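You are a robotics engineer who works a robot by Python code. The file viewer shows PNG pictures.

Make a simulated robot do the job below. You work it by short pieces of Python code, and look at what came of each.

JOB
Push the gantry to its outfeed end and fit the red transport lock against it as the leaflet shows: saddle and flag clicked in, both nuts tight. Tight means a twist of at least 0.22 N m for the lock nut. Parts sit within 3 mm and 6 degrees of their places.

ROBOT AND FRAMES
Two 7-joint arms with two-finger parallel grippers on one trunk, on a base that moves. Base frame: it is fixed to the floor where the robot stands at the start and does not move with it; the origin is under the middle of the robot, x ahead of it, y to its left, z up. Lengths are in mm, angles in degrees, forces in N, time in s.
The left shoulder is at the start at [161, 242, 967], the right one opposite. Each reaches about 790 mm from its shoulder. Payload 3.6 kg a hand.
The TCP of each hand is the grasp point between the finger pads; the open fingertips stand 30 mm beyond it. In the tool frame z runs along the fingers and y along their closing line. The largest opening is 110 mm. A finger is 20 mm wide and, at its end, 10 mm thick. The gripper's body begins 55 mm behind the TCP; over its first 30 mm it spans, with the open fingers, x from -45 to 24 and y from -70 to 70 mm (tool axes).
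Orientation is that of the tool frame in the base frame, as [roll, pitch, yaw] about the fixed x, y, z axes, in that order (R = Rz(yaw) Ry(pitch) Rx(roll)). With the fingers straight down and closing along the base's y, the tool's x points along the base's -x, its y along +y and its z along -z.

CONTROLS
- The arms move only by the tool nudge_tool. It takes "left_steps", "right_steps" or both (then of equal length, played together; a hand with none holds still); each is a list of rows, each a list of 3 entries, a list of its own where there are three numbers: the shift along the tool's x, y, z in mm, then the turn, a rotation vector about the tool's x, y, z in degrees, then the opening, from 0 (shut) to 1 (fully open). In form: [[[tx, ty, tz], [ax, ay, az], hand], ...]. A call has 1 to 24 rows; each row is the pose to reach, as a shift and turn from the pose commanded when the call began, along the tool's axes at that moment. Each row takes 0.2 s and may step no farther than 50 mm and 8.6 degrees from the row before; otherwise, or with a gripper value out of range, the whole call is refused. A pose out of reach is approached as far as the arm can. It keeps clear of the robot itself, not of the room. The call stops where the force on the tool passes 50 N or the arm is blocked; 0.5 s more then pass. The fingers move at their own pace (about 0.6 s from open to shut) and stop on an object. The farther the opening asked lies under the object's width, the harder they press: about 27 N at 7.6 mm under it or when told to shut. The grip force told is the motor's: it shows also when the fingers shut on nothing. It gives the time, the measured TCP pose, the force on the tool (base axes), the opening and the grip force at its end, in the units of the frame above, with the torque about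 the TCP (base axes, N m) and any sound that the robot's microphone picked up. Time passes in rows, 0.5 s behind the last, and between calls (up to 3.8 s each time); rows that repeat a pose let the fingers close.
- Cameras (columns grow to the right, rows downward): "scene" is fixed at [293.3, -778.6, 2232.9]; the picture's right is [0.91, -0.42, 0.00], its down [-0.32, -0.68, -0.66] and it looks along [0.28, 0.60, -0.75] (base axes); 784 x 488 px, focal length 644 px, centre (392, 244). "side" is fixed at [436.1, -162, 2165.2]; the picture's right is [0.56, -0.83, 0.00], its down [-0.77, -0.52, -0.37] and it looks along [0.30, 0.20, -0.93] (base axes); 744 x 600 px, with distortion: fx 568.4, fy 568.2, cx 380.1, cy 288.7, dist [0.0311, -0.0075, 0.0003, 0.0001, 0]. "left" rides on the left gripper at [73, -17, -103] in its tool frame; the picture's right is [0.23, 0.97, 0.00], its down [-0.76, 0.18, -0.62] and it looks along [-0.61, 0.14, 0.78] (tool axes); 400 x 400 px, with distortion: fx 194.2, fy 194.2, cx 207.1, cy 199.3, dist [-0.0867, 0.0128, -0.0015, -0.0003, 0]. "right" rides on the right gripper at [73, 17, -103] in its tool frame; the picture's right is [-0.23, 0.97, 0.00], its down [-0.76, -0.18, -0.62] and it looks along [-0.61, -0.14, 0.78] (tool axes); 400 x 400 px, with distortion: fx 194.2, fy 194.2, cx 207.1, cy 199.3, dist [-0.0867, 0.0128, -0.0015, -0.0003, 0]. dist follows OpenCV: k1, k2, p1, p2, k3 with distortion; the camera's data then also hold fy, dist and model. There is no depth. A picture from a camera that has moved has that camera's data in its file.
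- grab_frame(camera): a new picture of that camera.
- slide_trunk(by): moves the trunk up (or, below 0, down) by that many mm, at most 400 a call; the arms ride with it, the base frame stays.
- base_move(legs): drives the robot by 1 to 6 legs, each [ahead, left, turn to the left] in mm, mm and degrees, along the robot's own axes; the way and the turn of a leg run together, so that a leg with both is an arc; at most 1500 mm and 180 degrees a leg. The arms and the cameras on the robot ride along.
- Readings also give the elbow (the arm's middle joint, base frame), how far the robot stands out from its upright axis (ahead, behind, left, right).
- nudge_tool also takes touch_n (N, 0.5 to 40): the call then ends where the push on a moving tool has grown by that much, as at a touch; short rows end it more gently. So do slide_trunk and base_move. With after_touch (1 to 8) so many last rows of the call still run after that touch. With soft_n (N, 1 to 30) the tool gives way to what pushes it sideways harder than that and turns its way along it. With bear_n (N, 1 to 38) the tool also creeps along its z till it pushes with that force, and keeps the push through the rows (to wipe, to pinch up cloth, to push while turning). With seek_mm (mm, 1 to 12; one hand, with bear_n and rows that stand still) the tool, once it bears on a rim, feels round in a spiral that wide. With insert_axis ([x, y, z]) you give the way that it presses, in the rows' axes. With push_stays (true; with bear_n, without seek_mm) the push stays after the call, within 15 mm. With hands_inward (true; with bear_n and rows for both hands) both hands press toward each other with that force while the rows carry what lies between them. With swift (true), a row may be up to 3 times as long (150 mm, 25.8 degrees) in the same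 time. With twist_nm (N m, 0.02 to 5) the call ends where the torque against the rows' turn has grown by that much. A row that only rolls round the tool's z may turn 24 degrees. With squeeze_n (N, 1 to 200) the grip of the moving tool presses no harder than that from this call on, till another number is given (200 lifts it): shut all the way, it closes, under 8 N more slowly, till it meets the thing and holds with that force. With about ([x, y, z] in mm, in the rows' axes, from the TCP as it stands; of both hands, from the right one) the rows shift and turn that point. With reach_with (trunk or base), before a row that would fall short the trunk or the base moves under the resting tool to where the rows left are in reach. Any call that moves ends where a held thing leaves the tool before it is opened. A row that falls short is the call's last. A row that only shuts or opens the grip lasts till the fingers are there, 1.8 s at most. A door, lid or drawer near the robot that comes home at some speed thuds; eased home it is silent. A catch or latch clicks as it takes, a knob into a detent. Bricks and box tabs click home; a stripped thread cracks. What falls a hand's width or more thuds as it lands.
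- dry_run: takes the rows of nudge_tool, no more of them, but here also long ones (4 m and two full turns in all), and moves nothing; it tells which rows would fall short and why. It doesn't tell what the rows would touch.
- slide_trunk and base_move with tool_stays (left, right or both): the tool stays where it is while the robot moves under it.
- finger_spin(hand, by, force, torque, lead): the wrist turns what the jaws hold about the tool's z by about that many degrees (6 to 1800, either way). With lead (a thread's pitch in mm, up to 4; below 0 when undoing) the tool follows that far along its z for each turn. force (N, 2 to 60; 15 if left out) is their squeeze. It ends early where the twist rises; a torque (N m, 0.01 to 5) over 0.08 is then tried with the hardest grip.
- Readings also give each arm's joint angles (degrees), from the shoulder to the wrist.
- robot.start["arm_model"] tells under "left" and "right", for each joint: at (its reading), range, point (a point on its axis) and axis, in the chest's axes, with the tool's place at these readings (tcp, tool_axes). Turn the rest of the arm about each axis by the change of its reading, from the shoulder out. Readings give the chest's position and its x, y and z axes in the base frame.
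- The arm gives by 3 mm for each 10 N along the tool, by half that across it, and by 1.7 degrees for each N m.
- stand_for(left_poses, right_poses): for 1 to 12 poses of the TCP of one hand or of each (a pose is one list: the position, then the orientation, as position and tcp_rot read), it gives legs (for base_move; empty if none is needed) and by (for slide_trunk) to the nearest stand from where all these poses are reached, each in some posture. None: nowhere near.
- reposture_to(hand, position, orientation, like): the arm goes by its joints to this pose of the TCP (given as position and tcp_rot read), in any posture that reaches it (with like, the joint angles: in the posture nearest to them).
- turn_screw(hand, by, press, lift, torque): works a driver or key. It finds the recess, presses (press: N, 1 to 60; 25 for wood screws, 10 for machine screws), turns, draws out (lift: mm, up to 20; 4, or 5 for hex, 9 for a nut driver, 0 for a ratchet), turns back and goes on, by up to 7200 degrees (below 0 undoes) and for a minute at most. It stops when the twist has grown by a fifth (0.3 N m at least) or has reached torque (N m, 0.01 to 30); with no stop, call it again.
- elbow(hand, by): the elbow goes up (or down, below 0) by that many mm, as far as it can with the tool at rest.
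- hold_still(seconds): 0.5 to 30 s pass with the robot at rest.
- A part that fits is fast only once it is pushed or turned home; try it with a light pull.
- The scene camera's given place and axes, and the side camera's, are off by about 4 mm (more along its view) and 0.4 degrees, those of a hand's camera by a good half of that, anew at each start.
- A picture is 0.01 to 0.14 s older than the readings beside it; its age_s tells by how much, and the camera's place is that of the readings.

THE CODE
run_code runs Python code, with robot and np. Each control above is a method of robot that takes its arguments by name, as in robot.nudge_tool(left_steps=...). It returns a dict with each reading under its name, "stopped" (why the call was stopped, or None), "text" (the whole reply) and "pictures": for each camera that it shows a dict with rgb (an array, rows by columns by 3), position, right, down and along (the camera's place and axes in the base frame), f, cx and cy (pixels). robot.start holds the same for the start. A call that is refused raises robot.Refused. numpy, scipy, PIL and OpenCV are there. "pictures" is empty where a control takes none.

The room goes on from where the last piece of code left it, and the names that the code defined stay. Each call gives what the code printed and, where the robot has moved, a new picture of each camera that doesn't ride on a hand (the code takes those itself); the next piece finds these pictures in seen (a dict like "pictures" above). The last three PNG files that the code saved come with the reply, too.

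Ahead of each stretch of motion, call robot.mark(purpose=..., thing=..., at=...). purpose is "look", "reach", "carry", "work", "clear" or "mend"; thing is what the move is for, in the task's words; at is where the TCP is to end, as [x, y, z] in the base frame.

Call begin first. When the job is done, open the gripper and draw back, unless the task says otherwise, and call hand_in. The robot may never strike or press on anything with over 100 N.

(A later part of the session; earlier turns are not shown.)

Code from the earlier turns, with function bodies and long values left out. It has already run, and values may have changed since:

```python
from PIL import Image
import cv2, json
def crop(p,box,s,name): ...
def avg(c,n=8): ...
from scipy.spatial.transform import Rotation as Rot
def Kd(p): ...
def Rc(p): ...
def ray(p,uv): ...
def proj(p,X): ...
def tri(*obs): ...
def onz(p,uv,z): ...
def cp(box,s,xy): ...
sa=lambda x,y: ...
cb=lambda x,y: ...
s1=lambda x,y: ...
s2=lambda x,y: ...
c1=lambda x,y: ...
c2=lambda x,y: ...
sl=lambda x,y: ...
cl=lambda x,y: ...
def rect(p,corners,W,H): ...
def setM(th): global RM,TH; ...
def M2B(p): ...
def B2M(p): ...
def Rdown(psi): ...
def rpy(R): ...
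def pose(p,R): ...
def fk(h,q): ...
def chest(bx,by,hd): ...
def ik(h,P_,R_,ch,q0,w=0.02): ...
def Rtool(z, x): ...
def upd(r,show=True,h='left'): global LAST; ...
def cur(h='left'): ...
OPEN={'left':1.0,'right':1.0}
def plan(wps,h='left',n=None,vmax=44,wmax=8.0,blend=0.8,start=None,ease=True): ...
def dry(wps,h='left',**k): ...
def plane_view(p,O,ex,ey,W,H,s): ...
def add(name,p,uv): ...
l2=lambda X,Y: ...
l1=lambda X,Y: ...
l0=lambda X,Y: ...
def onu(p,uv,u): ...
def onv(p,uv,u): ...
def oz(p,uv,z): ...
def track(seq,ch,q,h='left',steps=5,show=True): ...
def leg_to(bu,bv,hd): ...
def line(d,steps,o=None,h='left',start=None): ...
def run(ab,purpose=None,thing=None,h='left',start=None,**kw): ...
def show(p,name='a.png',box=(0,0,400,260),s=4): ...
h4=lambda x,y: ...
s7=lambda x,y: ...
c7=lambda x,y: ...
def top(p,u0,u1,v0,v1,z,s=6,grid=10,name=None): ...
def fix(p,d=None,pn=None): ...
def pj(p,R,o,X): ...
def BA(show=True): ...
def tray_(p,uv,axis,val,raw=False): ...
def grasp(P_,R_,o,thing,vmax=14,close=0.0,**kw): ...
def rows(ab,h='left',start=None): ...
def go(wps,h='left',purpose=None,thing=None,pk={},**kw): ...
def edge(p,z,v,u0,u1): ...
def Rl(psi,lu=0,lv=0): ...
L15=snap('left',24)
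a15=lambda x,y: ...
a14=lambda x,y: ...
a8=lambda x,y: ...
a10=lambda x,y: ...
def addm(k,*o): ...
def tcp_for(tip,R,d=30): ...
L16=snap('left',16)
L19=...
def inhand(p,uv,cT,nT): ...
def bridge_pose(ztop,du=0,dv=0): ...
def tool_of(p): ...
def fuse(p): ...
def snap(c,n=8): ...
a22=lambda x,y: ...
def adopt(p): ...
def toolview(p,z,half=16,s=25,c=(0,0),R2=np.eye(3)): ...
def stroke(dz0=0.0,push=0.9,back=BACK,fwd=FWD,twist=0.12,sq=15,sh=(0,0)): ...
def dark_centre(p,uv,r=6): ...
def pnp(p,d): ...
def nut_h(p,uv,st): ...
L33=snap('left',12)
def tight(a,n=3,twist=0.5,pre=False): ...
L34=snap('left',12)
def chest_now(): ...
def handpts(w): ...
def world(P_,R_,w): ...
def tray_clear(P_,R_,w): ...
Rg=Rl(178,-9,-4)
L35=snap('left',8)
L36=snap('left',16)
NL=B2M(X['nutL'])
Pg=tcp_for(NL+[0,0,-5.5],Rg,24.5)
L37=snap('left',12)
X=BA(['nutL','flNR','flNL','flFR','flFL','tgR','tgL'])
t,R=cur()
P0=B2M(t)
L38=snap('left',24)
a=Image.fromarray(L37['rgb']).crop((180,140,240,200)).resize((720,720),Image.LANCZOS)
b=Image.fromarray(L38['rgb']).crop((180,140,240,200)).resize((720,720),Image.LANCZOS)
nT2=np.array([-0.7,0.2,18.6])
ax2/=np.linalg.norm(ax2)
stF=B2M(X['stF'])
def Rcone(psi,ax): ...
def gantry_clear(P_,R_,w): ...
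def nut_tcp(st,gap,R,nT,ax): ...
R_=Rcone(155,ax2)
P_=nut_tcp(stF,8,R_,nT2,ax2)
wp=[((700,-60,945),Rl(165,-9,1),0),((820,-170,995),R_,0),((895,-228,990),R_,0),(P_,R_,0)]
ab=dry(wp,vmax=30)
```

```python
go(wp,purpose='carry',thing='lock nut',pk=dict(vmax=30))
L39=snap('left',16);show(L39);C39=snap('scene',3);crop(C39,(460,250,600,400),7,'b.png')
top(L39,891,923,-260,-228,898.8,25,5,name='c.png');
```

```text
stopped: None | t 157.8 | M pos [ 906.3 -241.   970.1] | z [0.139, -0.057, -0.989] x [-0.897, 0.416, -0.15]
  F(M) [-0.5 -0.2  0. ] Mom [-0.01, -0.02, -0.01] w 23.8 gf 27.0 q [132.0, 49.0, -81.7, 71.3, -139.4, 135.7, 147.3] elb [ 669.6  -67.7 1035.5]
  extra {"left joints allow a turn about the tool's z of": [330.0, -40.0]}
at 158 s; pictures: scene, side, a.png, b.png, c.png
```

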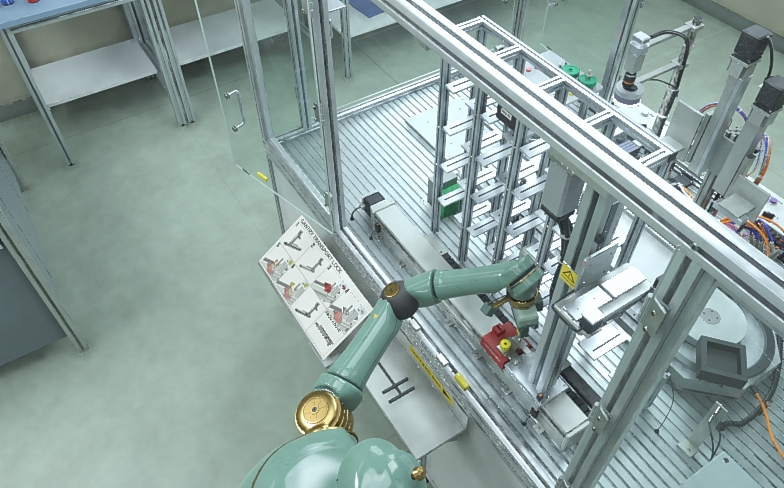

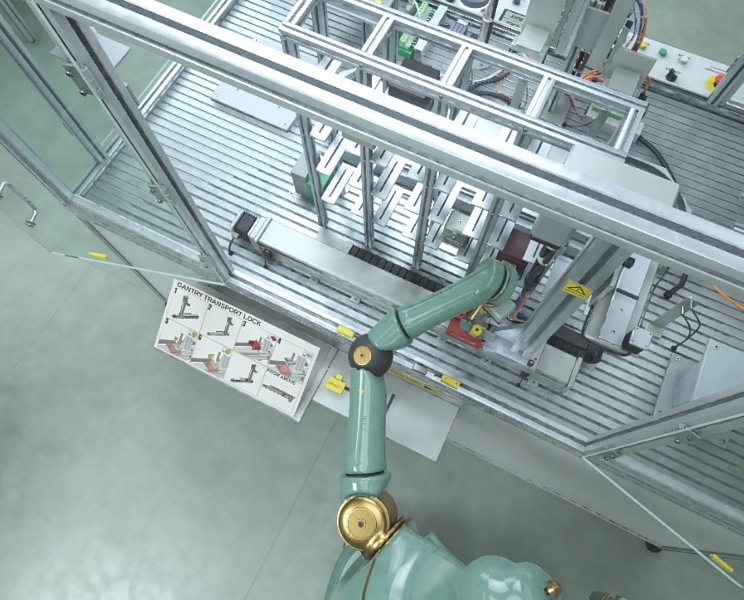

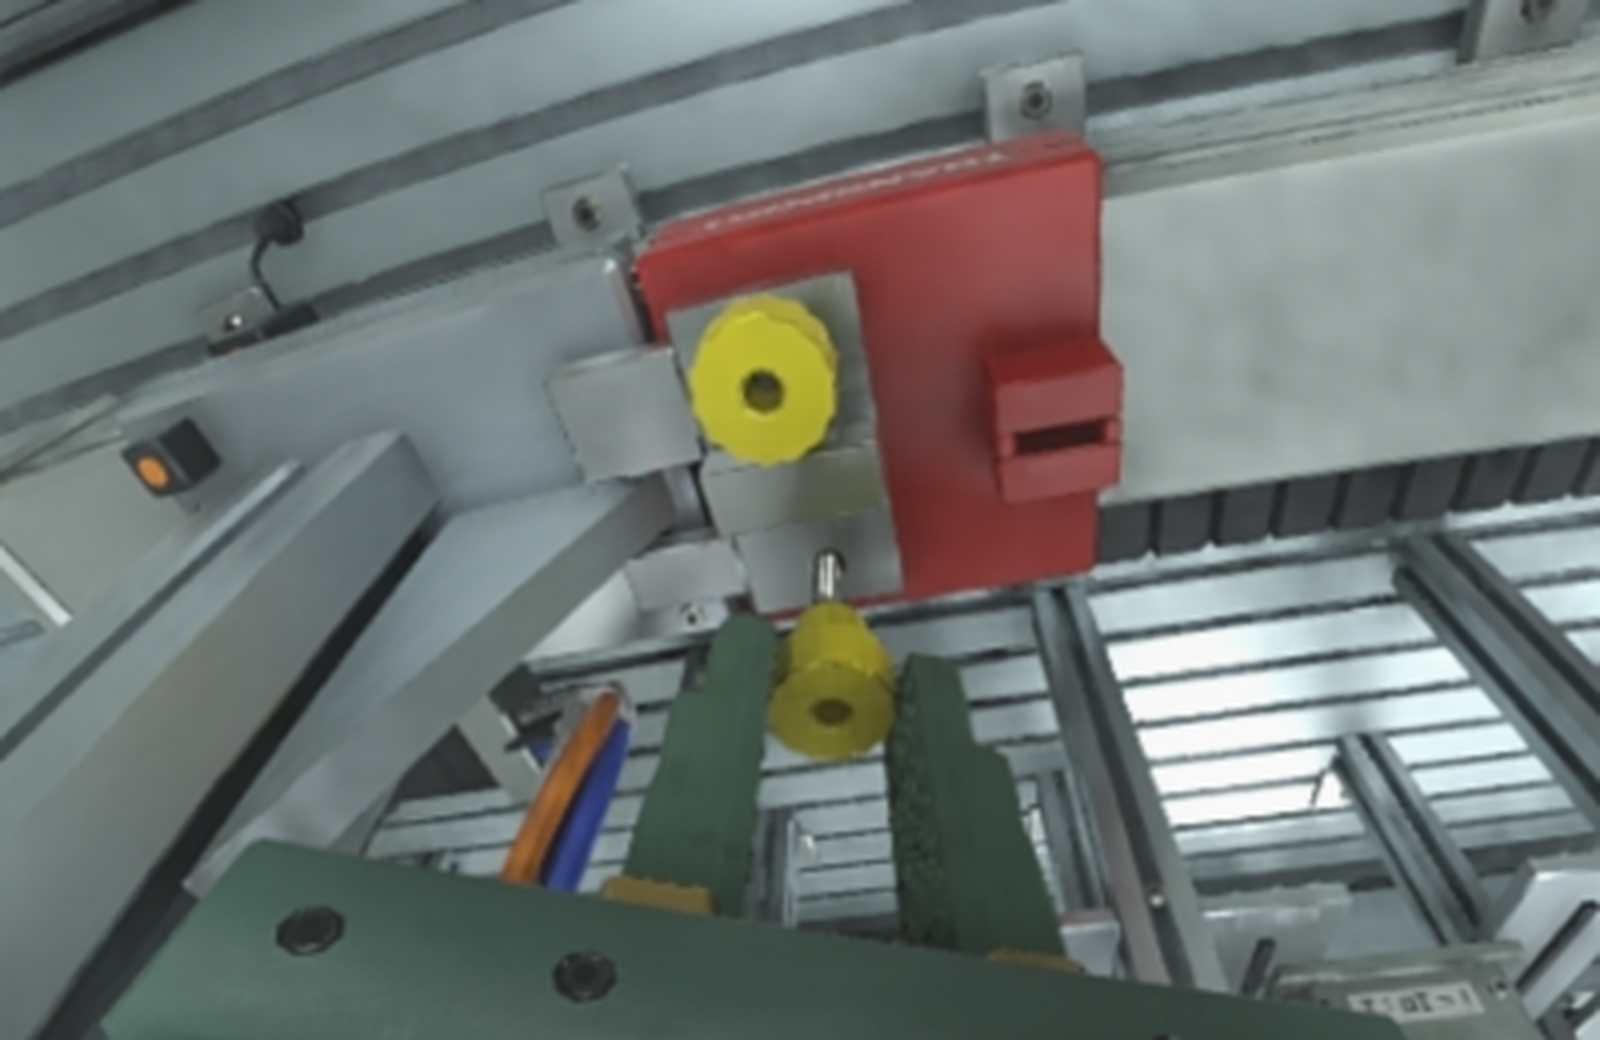

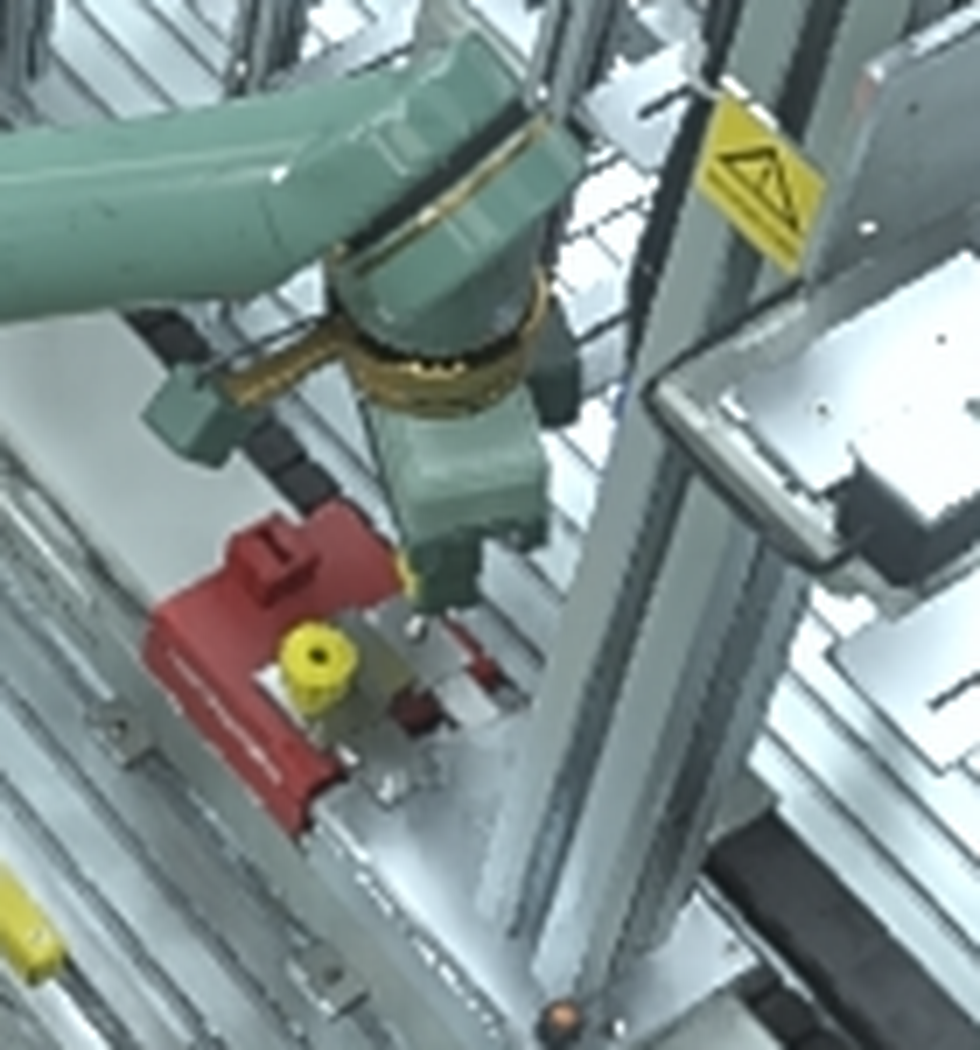

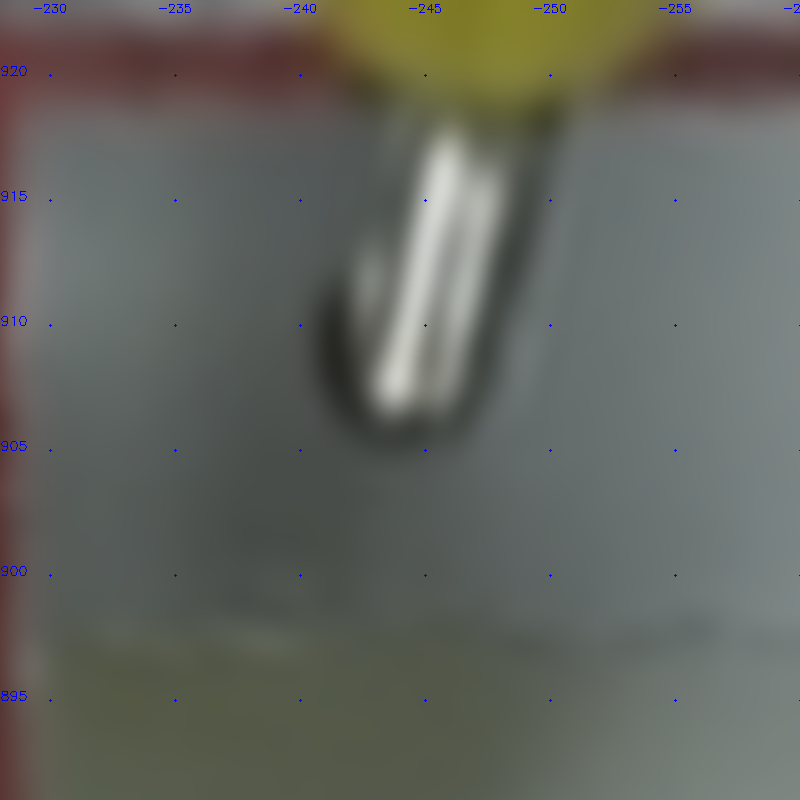

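```python
for k,uv in {'nutN':(762,391),'slotP':(1060,437),'sadA':(1097,569),'sadB':(1101,157),'screwF':(692,616),'clamp1':(587,213),'clamp2':(1036,101),'sensG2':(151,471)}.items(): add(k,L39,h4(*uv))
X=BA(['nutN','stN','stF','slotP','flNR','flNL','flFR','flFL','tgR','tgL']);adopt(L39)
t,R=cur();nb=B2M(t+R@(nT2+26*ax2));stF=B2M(X['stF']);print('bottom',nb,'top',B2M(t+R@nT2),'stud',stF,'hole',oz(L39,h4(829,564),899))
d=np.r_[(stF-nb)[:2],0];print(d)
if np.linalg.norm(d)<4:
    P0=B2M(t)
    ab=[(M2B(P0+d+[0,0,-z]),R,0) for z in np.cumsum([2,2,2]+[1.5]*15)]
    r=run(ab,'carry','lock nut',touch_n=4)
    L40=snap('left',12);show(L40);t,R=cur();print('bottom',B2M(t+R@(nT2+26*ax2)))
```

```text
side [3.02, 1.97, 0.13, 0.09, 0.13, 0.0] sd [2.87, 2.82, 1.51, 0.12, 0.11, 0.06]
scene [2.39, 1.59, -1.23, 0.08, -0.32, 0.23] sd [3.18, 3.1, 2.17, 0.1, 0.1, 0.08]
left [0.03, -0.42, 0.08, 0.16, -0.02, -0.02] sd [0.22, 0.33, 0.33, 0.06, 0.05, 0.05]
slotP [ 883.7 -192.9  908.8] sd [0.2 0.2 0.6] [0.3, 0.2, 0.2, 0.2, 0.3, 0.2, 0.4, 0.2, 0.5, 0.8, 0.2]
stN [ 859.3 -244.   915.8] sd [0.4 0.4 1. ] [0.4, 0.6, 0.5]
stF [ 907.7 -243.9  917. ] sd [0.3 0.4 1.4] [0.2, 0.2, 0.4, 0.2, 0.5]
flNR [621.3  -6.1 716.1] sd [0.3 0.3 0.9] [0.5, 1.1, 0.1, 0.5, 0.6]
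flNL [620.2  40.7 719.3] sd [0.3 0.6 1.3] [0.4, 0.3, 0.5, 0.4, 0.8]
flFR [652.   -5.3 716.9] sd [0.3 0.3 0.8] [0.4, 0.4, 0.8, 0.1, 0.3]
flFL [651.8  42.2 717.2] sd [0.4 0.5 1.1] [0.3, 0.1, 0.2, 0.2, 0.2]
tgR [666.2  10.7 715.7] sd [0.5 0.4 1. ] [0.1, 0.1, 0.1, 0.4]
tgL [666.2  26.4 715.9] sd [0.5 0.5 1.1] [0.2, 0.1, 0.3, 0.7]
nutN [ 859.8 -243.9  924.9] sd [0.2 0.2 0.6] [0.3, 0.2, 0.1, 0.4]
hand at [ 905.8 -240.9  969.5]
bottom [ 909.  -242.1  925.2] top [ 909.1 -242.   951.2] stud [ 907.7 -243.9  917. ] hole [ 907.9 -243.7  899. ]
[-1.3 -1.9  0. ]
stopped: stopped in row 8 (left hand): the force on the tool changed by as much as was asked; the commanded pose now lies on the row's line, as far along as the tool got | t 159.8 | M pos [ 903.8 -241.9  962.8] | z [0.14, -0.057, -0.988] x [-0.897, 0.416, -0.151]
  F(M) [-0.3 -1.   1.4] Mom [-0.03, 0.03, -0.01] w 23.7 gf 26.9 q [130.6, 49.6, -80.7, 73.3, -139.2, 134.8, 149.1] elb [ 672.6  -65.8 1030.7]
  extra {"left joints allow a turn about the tool's z of": [330.0, -30.0], 'stopped in row 8 (left hand)': "the force on the tool changed by as much as was asked; the commanded pose now lies on the row's line, as far along as the tool got"}
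bottom [ 906.8 -244.2  918.6]
at 160 s; pictures: scene, side, a.png
```

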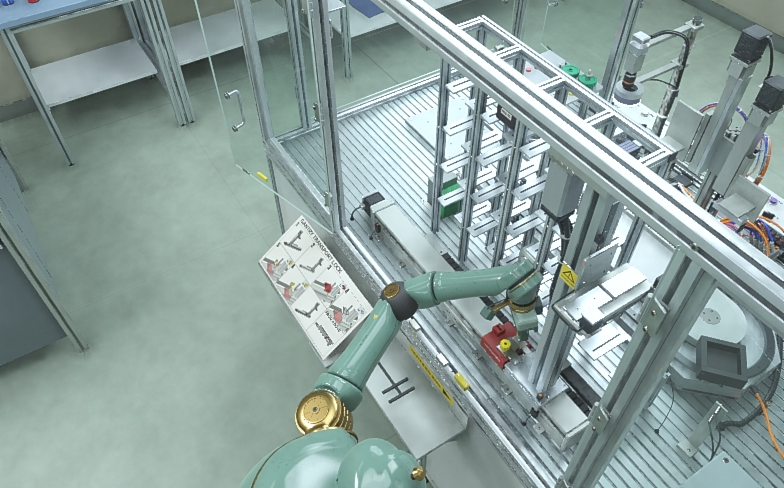

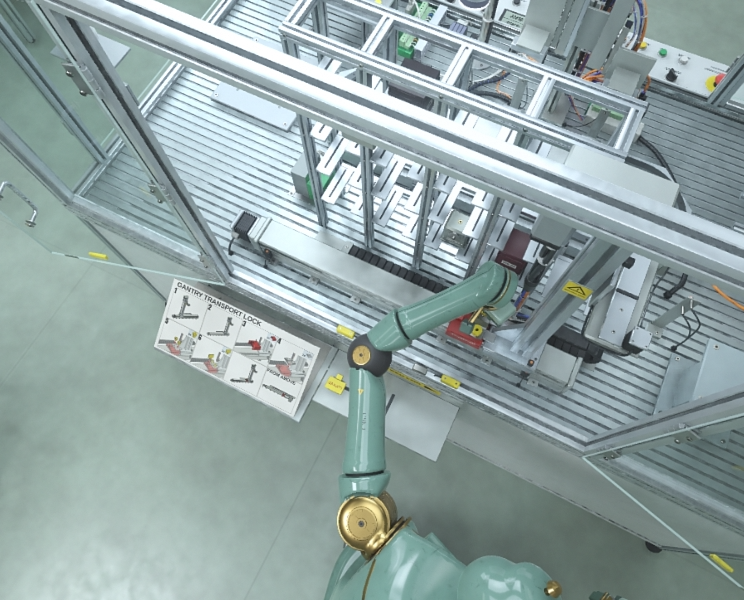

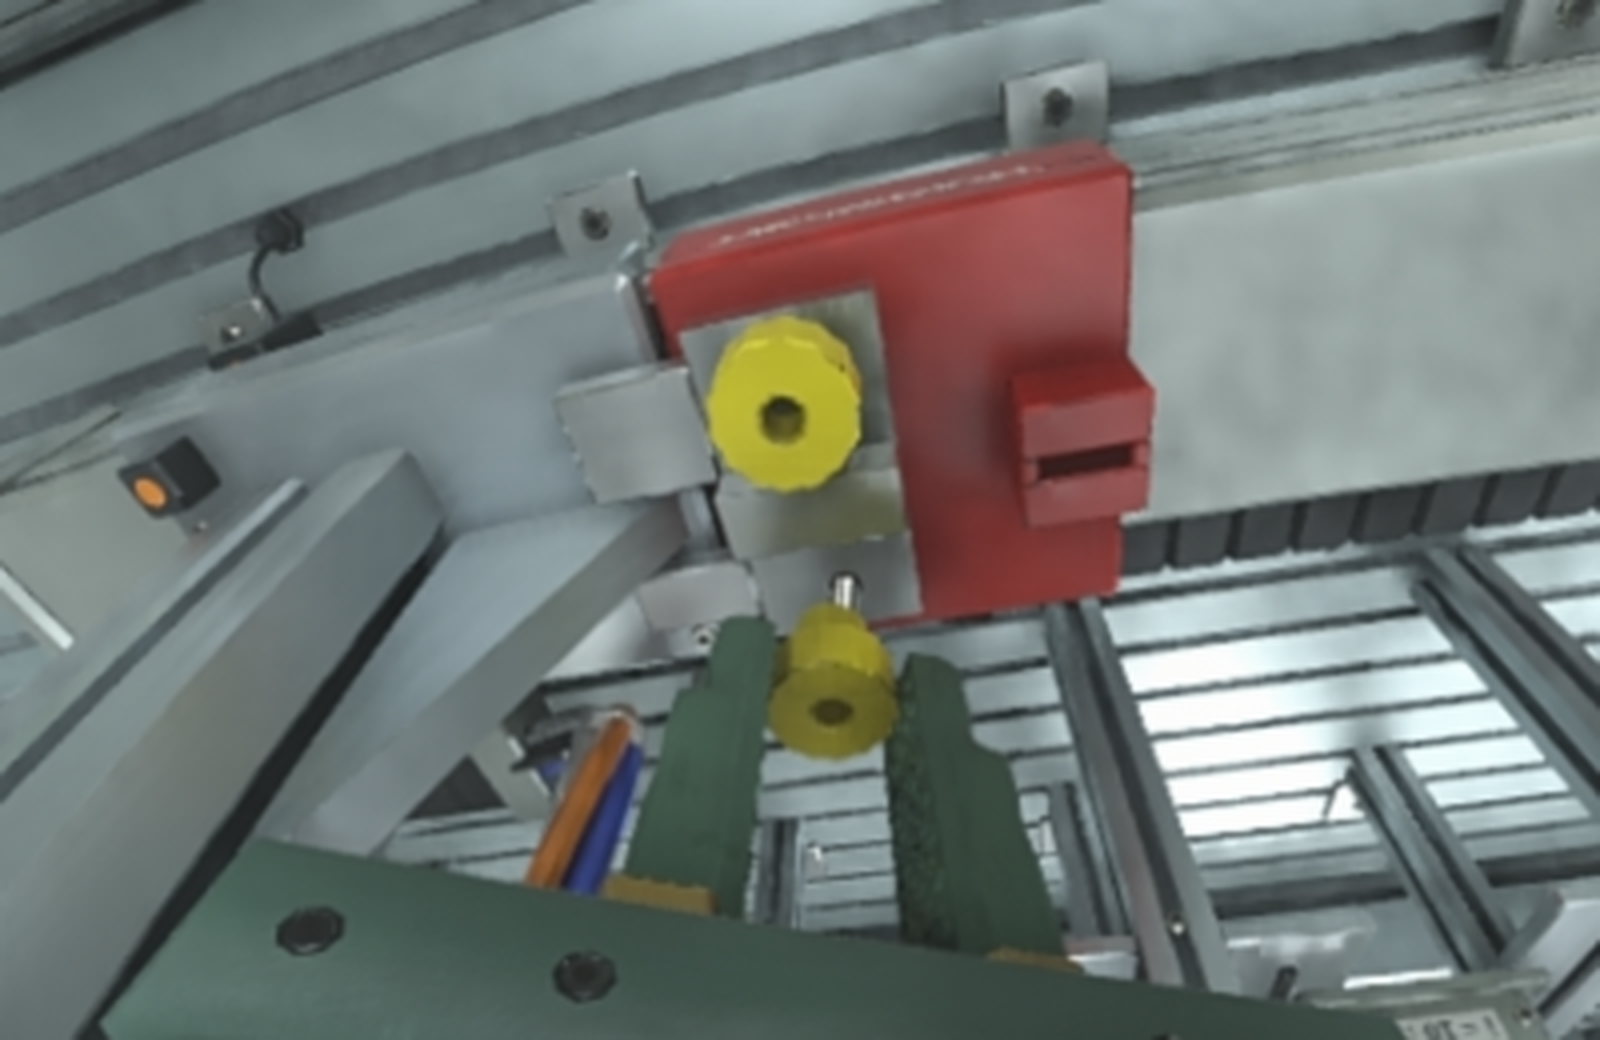

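```python
print(pnp(L40,{'nutN':(783,418),'slotP':(1086,461),'sadA':(1120,591),'sadB':(1131,171),'screwF':(704,637),'clamp1':(595,223),'clamp2':(1058,105),'sensG2':(149,491)}));adopt(L40)
t,R=cur();nb=B2M(t+R@(nT2+26*ax2));print('bottom',nb,'stud',stF,'hole',oz(L40,h4(847,585),899))
def overlay(p,circles,box=(185,135,235,195),s=18,name='a.png'):
    im=np.array(Image.fromarray(p['rgb']).crop(box).resize(((box[2]-box[0])*s,(box[3]-box[1])*s),Image.LANCZOS))
    for c,rr,col in circles:
        a=np.linspace(0,2*np.pi,60);uv=proj(fix(p),[M2B(c+np.array([rr*np.cos(x),rr*np.sin(x),0])) for x in a])
        cv2.polylines(im,[np.int32((uv+.5-box[:2])*s)],False,col,1)
    Image.fromarray(im).save(name)
overlay(L40,[(nb,7,(255,0,0)),(nb+[0,0,26],12,(255,0,0)),(nb+[0,0,26],3.3,(255,0,0)),(np.r_[stF[:2],899],2.5,(0,0,255)),(np.r_[stF[:2],908],2.5,(0,0,255))])
```

```text
0.5302323051132021
hand at [ 903.5 -244.2  962.1]
bottom [ 906.9 -245.5  917.8] stud [ 907.7 -243.9  917. ] hole [ 907.6 -243.2  899. ]
at 160 s; pictures: a.png
```

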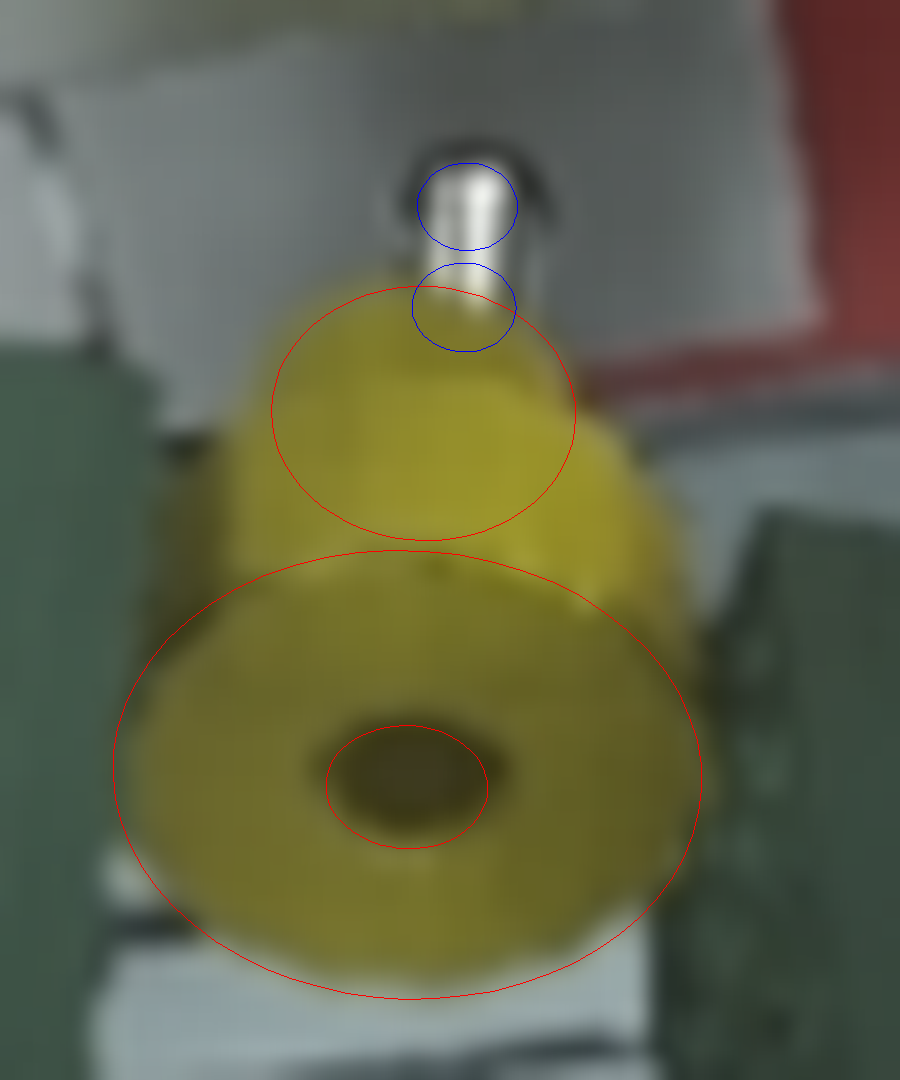

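```python
t,R=cur();P0=B2M(t);d=np.array([0.9,2.0,0])
ab=[(M2B(P0+d+[0,0,-z]),R,0) for z in np.cumsum([-1,1,1]+[1.5]*13)]
r=run(ab,'carry','lock nut',touch_n=4)
L41=snap('left',12);show(L41);t,R=cur();print('bottom',B2M(t+R@(nT2+26*ax2)))
```

```text
stopped: stopped in row 14 (left hand): the force on the tool changed by as much as was asked; the commanded pose now lies on the row's line, as far along as the tool got | t 163.1 | M pos [ 903.6 -242.2  949.5] | z [0.139, -0.057, -0.989] x [-0.897, 0.416, -0.15]
  F(M) [-0.7 -2.9 -0.9] Mom [-0.09, 0.0, -0.01] w 23.4 gf 27.0 q [128.3, 50.6, -79.6, 74.7, -138.9, 133.1, 150.4] elb [ 672.2  -63.2 1021.2]
  extra {"left joints allow a turn about the tool's z of": [330.0, -30.0], 'stopped in row 14 (left hand)': "the force on the tool changed by as much as was asked; the commanded pose now lies on the row's line, as far along as the tool got"}
bottom [ 907.3 -243.2  904.3]
at 163 s; pictures: scene, side, a.png
```

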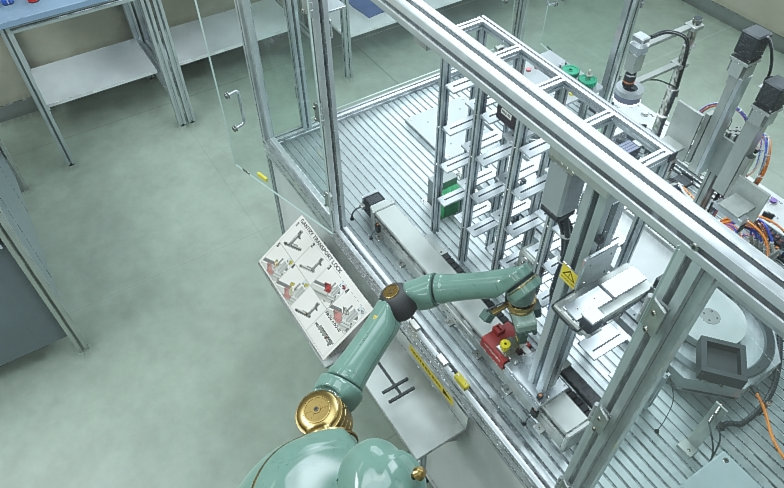

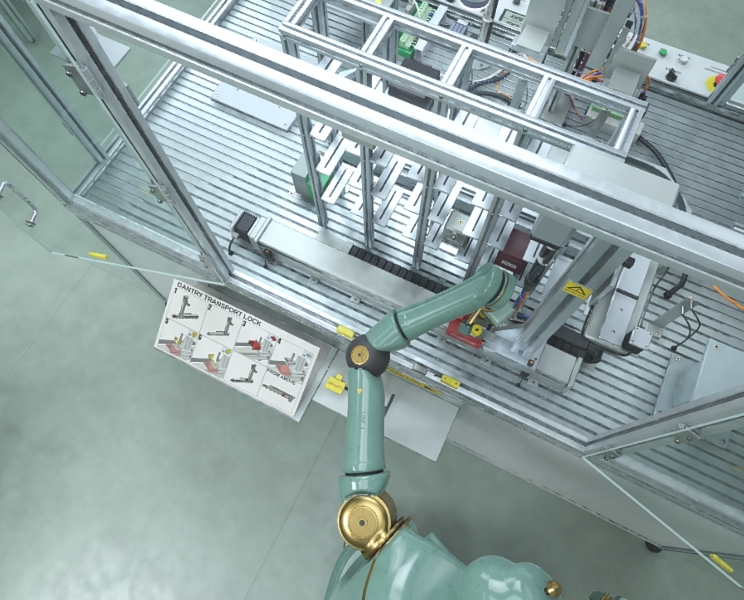

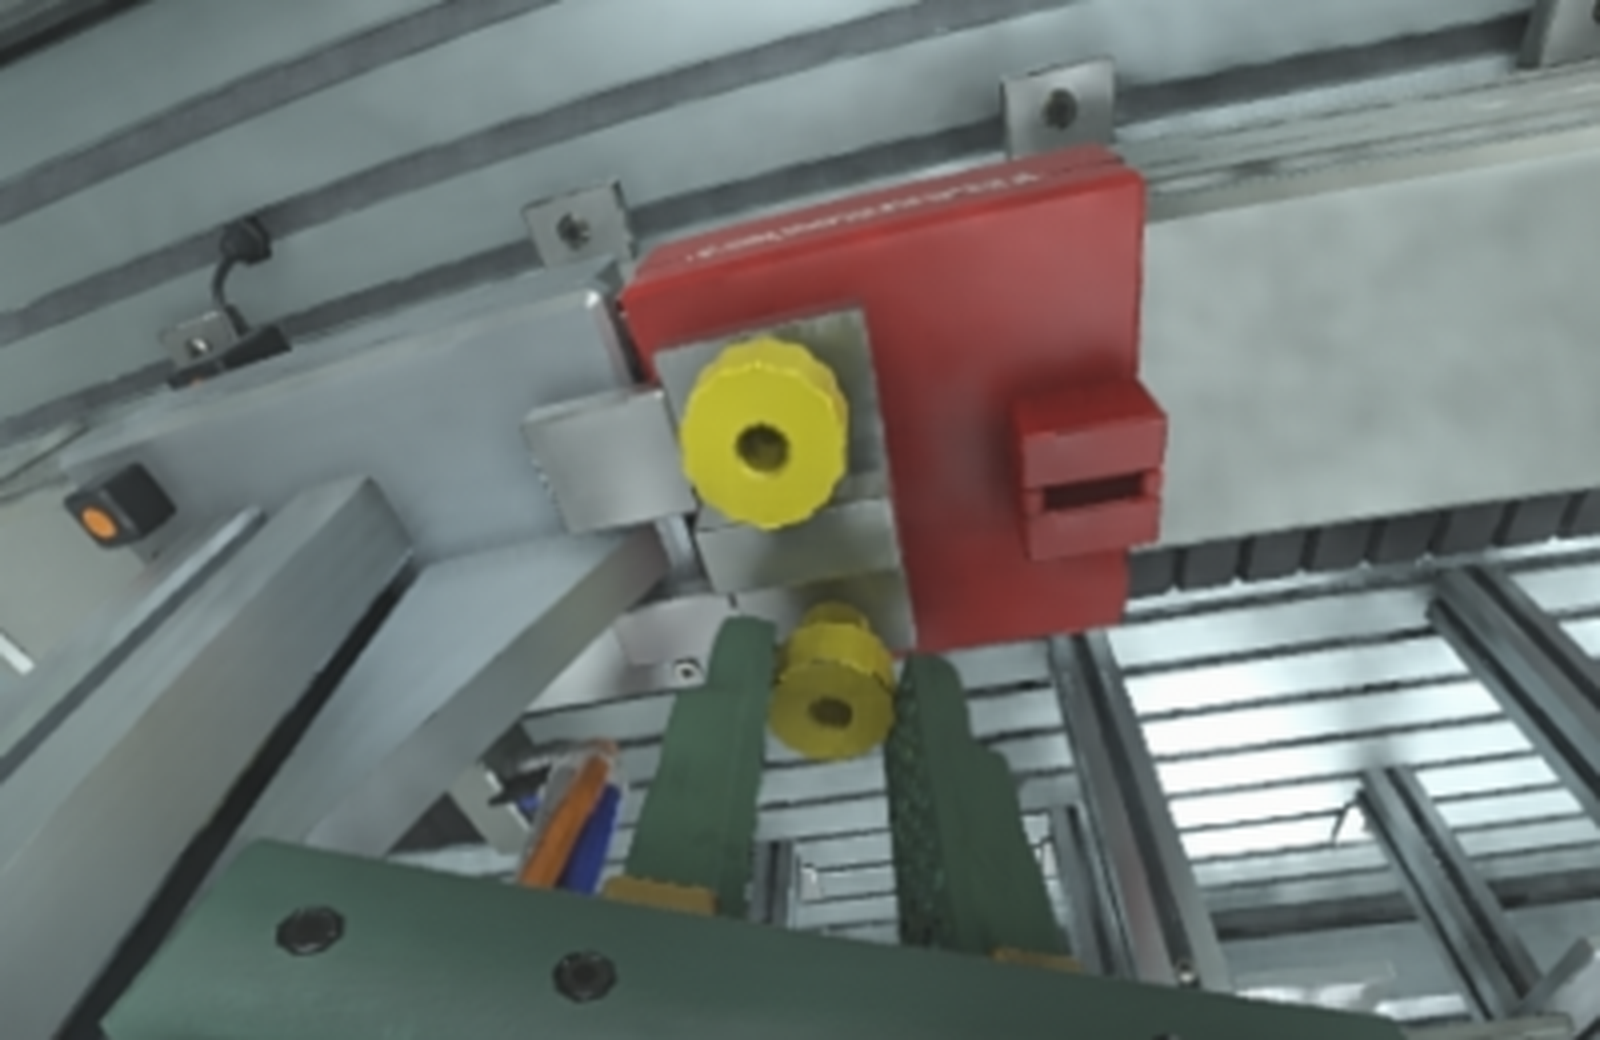

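```python
stF[2]=916.5
for lean in (0,5,6):
    a=np.array([np.sin(np.radians(lean)),0,np.cos(np.radians(lean))]);nT=np.array([0,0,24.5])-5.5*a
    print(lean,[(psi,gantry_clear(nut_tcp(stF,-16,Rcone(psi,a),nT,a),Rcone(psi,a),33)[::3]) for psi in (160,155,120,85,50,45)])
t,R=cur();axT=R.T@[0,0,-1.];cT_=(nT2+5.5*ax2).tolist();sh=(R.T@M2B((-0.1,-0.4,0)))
rw=[[(sh+axT*min(1,0.5+i*.2)).tolist(),(axT*a).tolist(),0.0] for i,a in enumerate(np.cumsum([4]+[8.2]*11+[4]))]
robot.mark(purpose='work',thing='lock nut',at=t.tolist())
r=upd(robot.nudge_tool(left_steps=rw,about=cT_,twist_nm=0.15))
L42=snap('left',12);show(L42);t,R=cur();print('bottom',B2M(t+R@(nT2+26*ax2)))
```

```text
0 [(160, [-4.6, 34.5]), (155, [-0.2, 34.7]), (120, [0.6, 20.0]), (85, [0.9, 22.4]), (50, [0.6, 22.4]), (45, [-1.6, 15.7])]
5 [(160, [6.3, 41.2]), (155, [10.7, 41.2]), (120, [8.6, 23.6]), (85, [8.4, 21.4]), (50, [9.9, 14.7]), (45, [5.5, 7.3])]
6 [(160, [7.7, 42.6]), (155, [12.0, 42.5]), (120, [10.0, 24.3]), (85, [9.9, 21.1]), (50, [11.3, 13.1]), (45, [6.9, 5.7])]
stopped: None | t 166.2 | M pos [ 910.3 -239.8  948.6] | z [-0.073, -0.129, -0.989] x [0.54, 0.829, -0.148]
  F(M) [3.5 0.4 2.6] Mom [-0.05, -0.08, 0.01] w 23.4 gf 26.9 q [136.9, 44.3, -97.9, 56.8, -121.1, 133.5, 42.6] elb [ 675.4  -89.  1053.3]
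  extra {"left joints allow a turn about the tool's z of": [220.0, -150.0]}
bottom [ 908.3 -242.9  903.6]
at 166 s; pictures: scene, side, a.png
```

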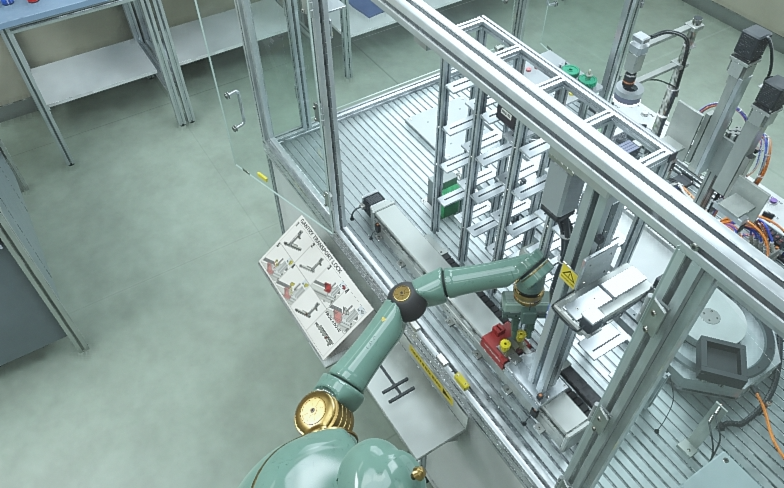

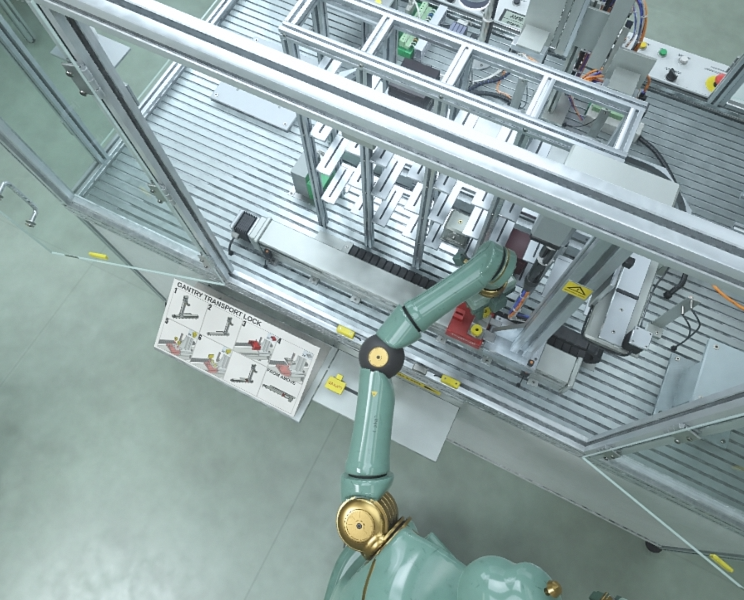

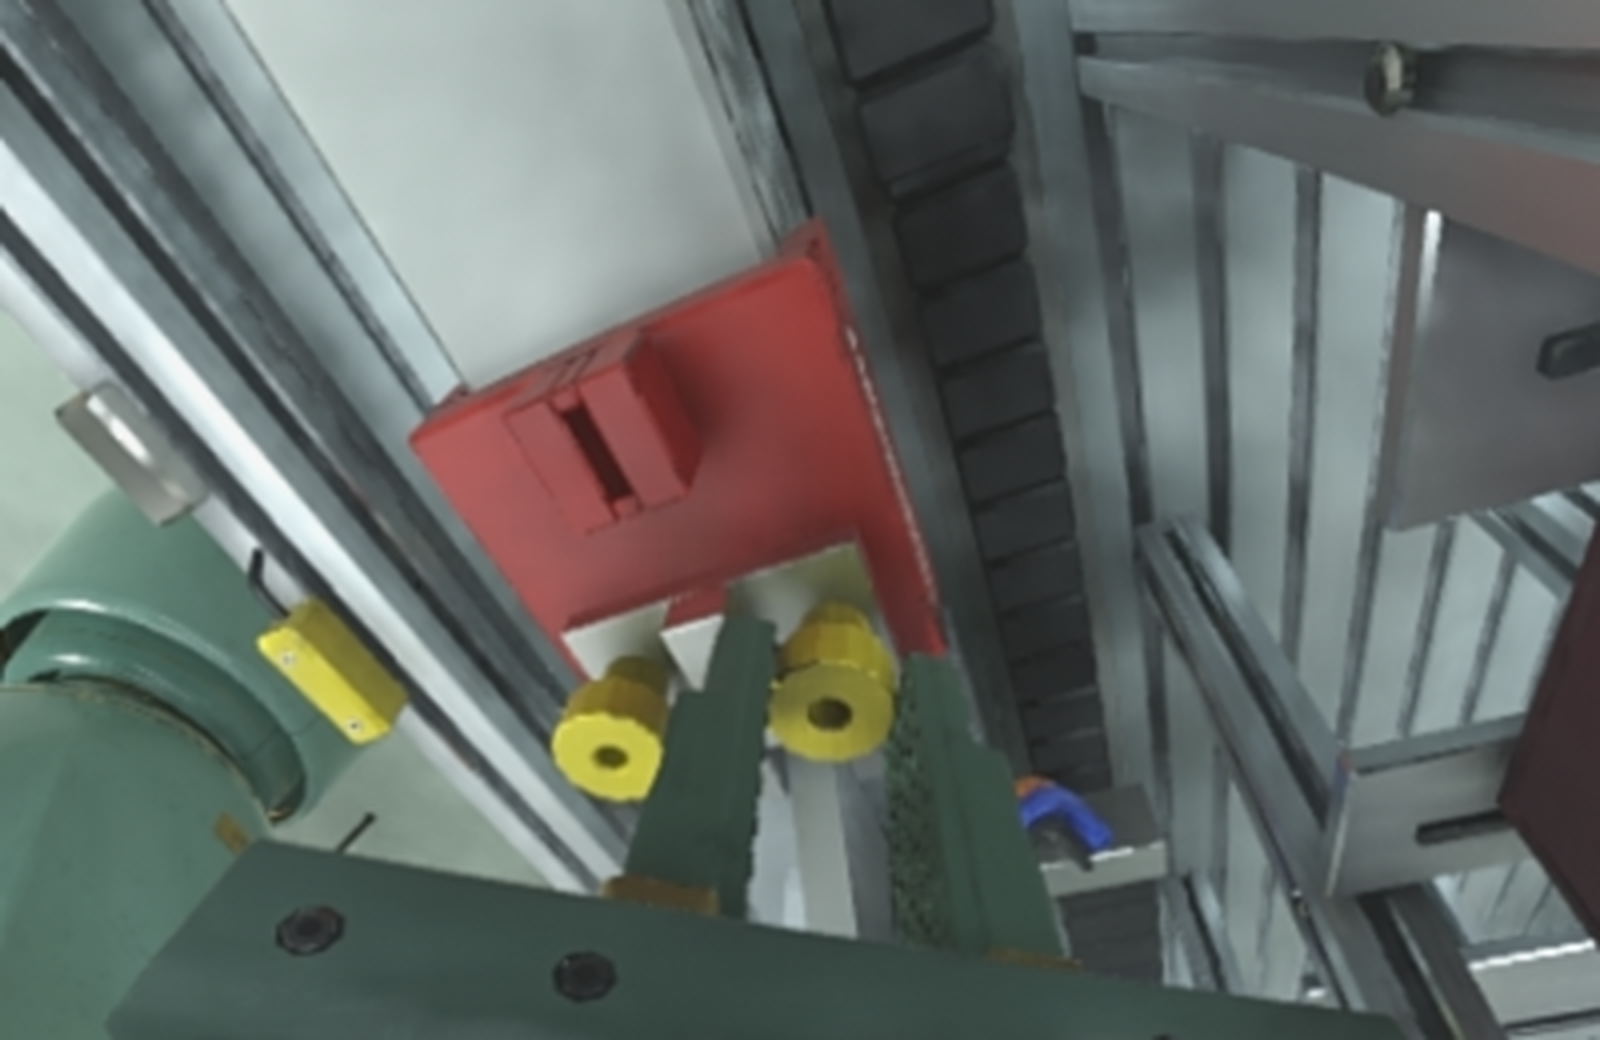

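```python
a5=np.array([np.sin(np.radians(5.5)),0,np.cos(np.radians(5.5))])
FR=np.array([9,26,45,64,83,100,108])/108
def cstroke(ax,A=np.eye(3),back=108,end=0,dz0=-0.5,push=0.75,sh=np.zeros(3),twist=0.1):
    rw=[[[0,0,0],[0,0,0],0.30]];Av=Rot.from_matrix(A).as_rotvec()
    def row(a,f,dz,o): return [(sh+ax*dz).tolist(),np.degrees((Rot.from_rotvec(-np.radians(a)*ax)*Rot.from_rotvec(Av*f)).as_rotvec()).tolist(),o]
    rw+=[row(back*f,f,dz0,.30) for f in FR]+[row(back,1,dz0,0.0)]+[row(back+(end-back)*f,1,dz0+push*min(1,.5+f),0.0) for f in FR]
    r=upd(robot.nudge_tool(left_steps=rw,about=cT_,twist_nm=twist,squeeze_n=15,swift=True),show=False);OPEN['left']=0
    p,R=cur();x=B2M(R[:,0])
    print('t',r['clock'],B2M(p+R@cT_),'psi %.1f'%np.degrees(np.arctan2(x[1],x[0])),'ax',np.round(B2M(R@a5),3).tolist(),'F',B2M(r['left_contact_force']),'M',r['left_moment'],'w',r['left_gripper_width'],r['left_gripper_force'],r.get('heard'),r['stopped'])
    return r
t,R=cur();axT=R.T@[0,0,-1.];A=Rot.align_vectors([axT],[a5])[0].as_matrix()
r=cstroke(axT,A,back=101,end=-7,dz0=-0.7,sh=R.T@M2B((0.3,0,0)))
L43=snap('left',12);show(L43)
```

```text
t 171.2 [ 907.3 -244.1  923.5] psi 50.2 ax [-0.005, 0.004, -1.0] F [ 1.5 -1.2 -0.9] M [-0.1, 0.0, 0.03] w 24.2 13.2 None None
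at 171 s; pictures: scene, side, a.png
```

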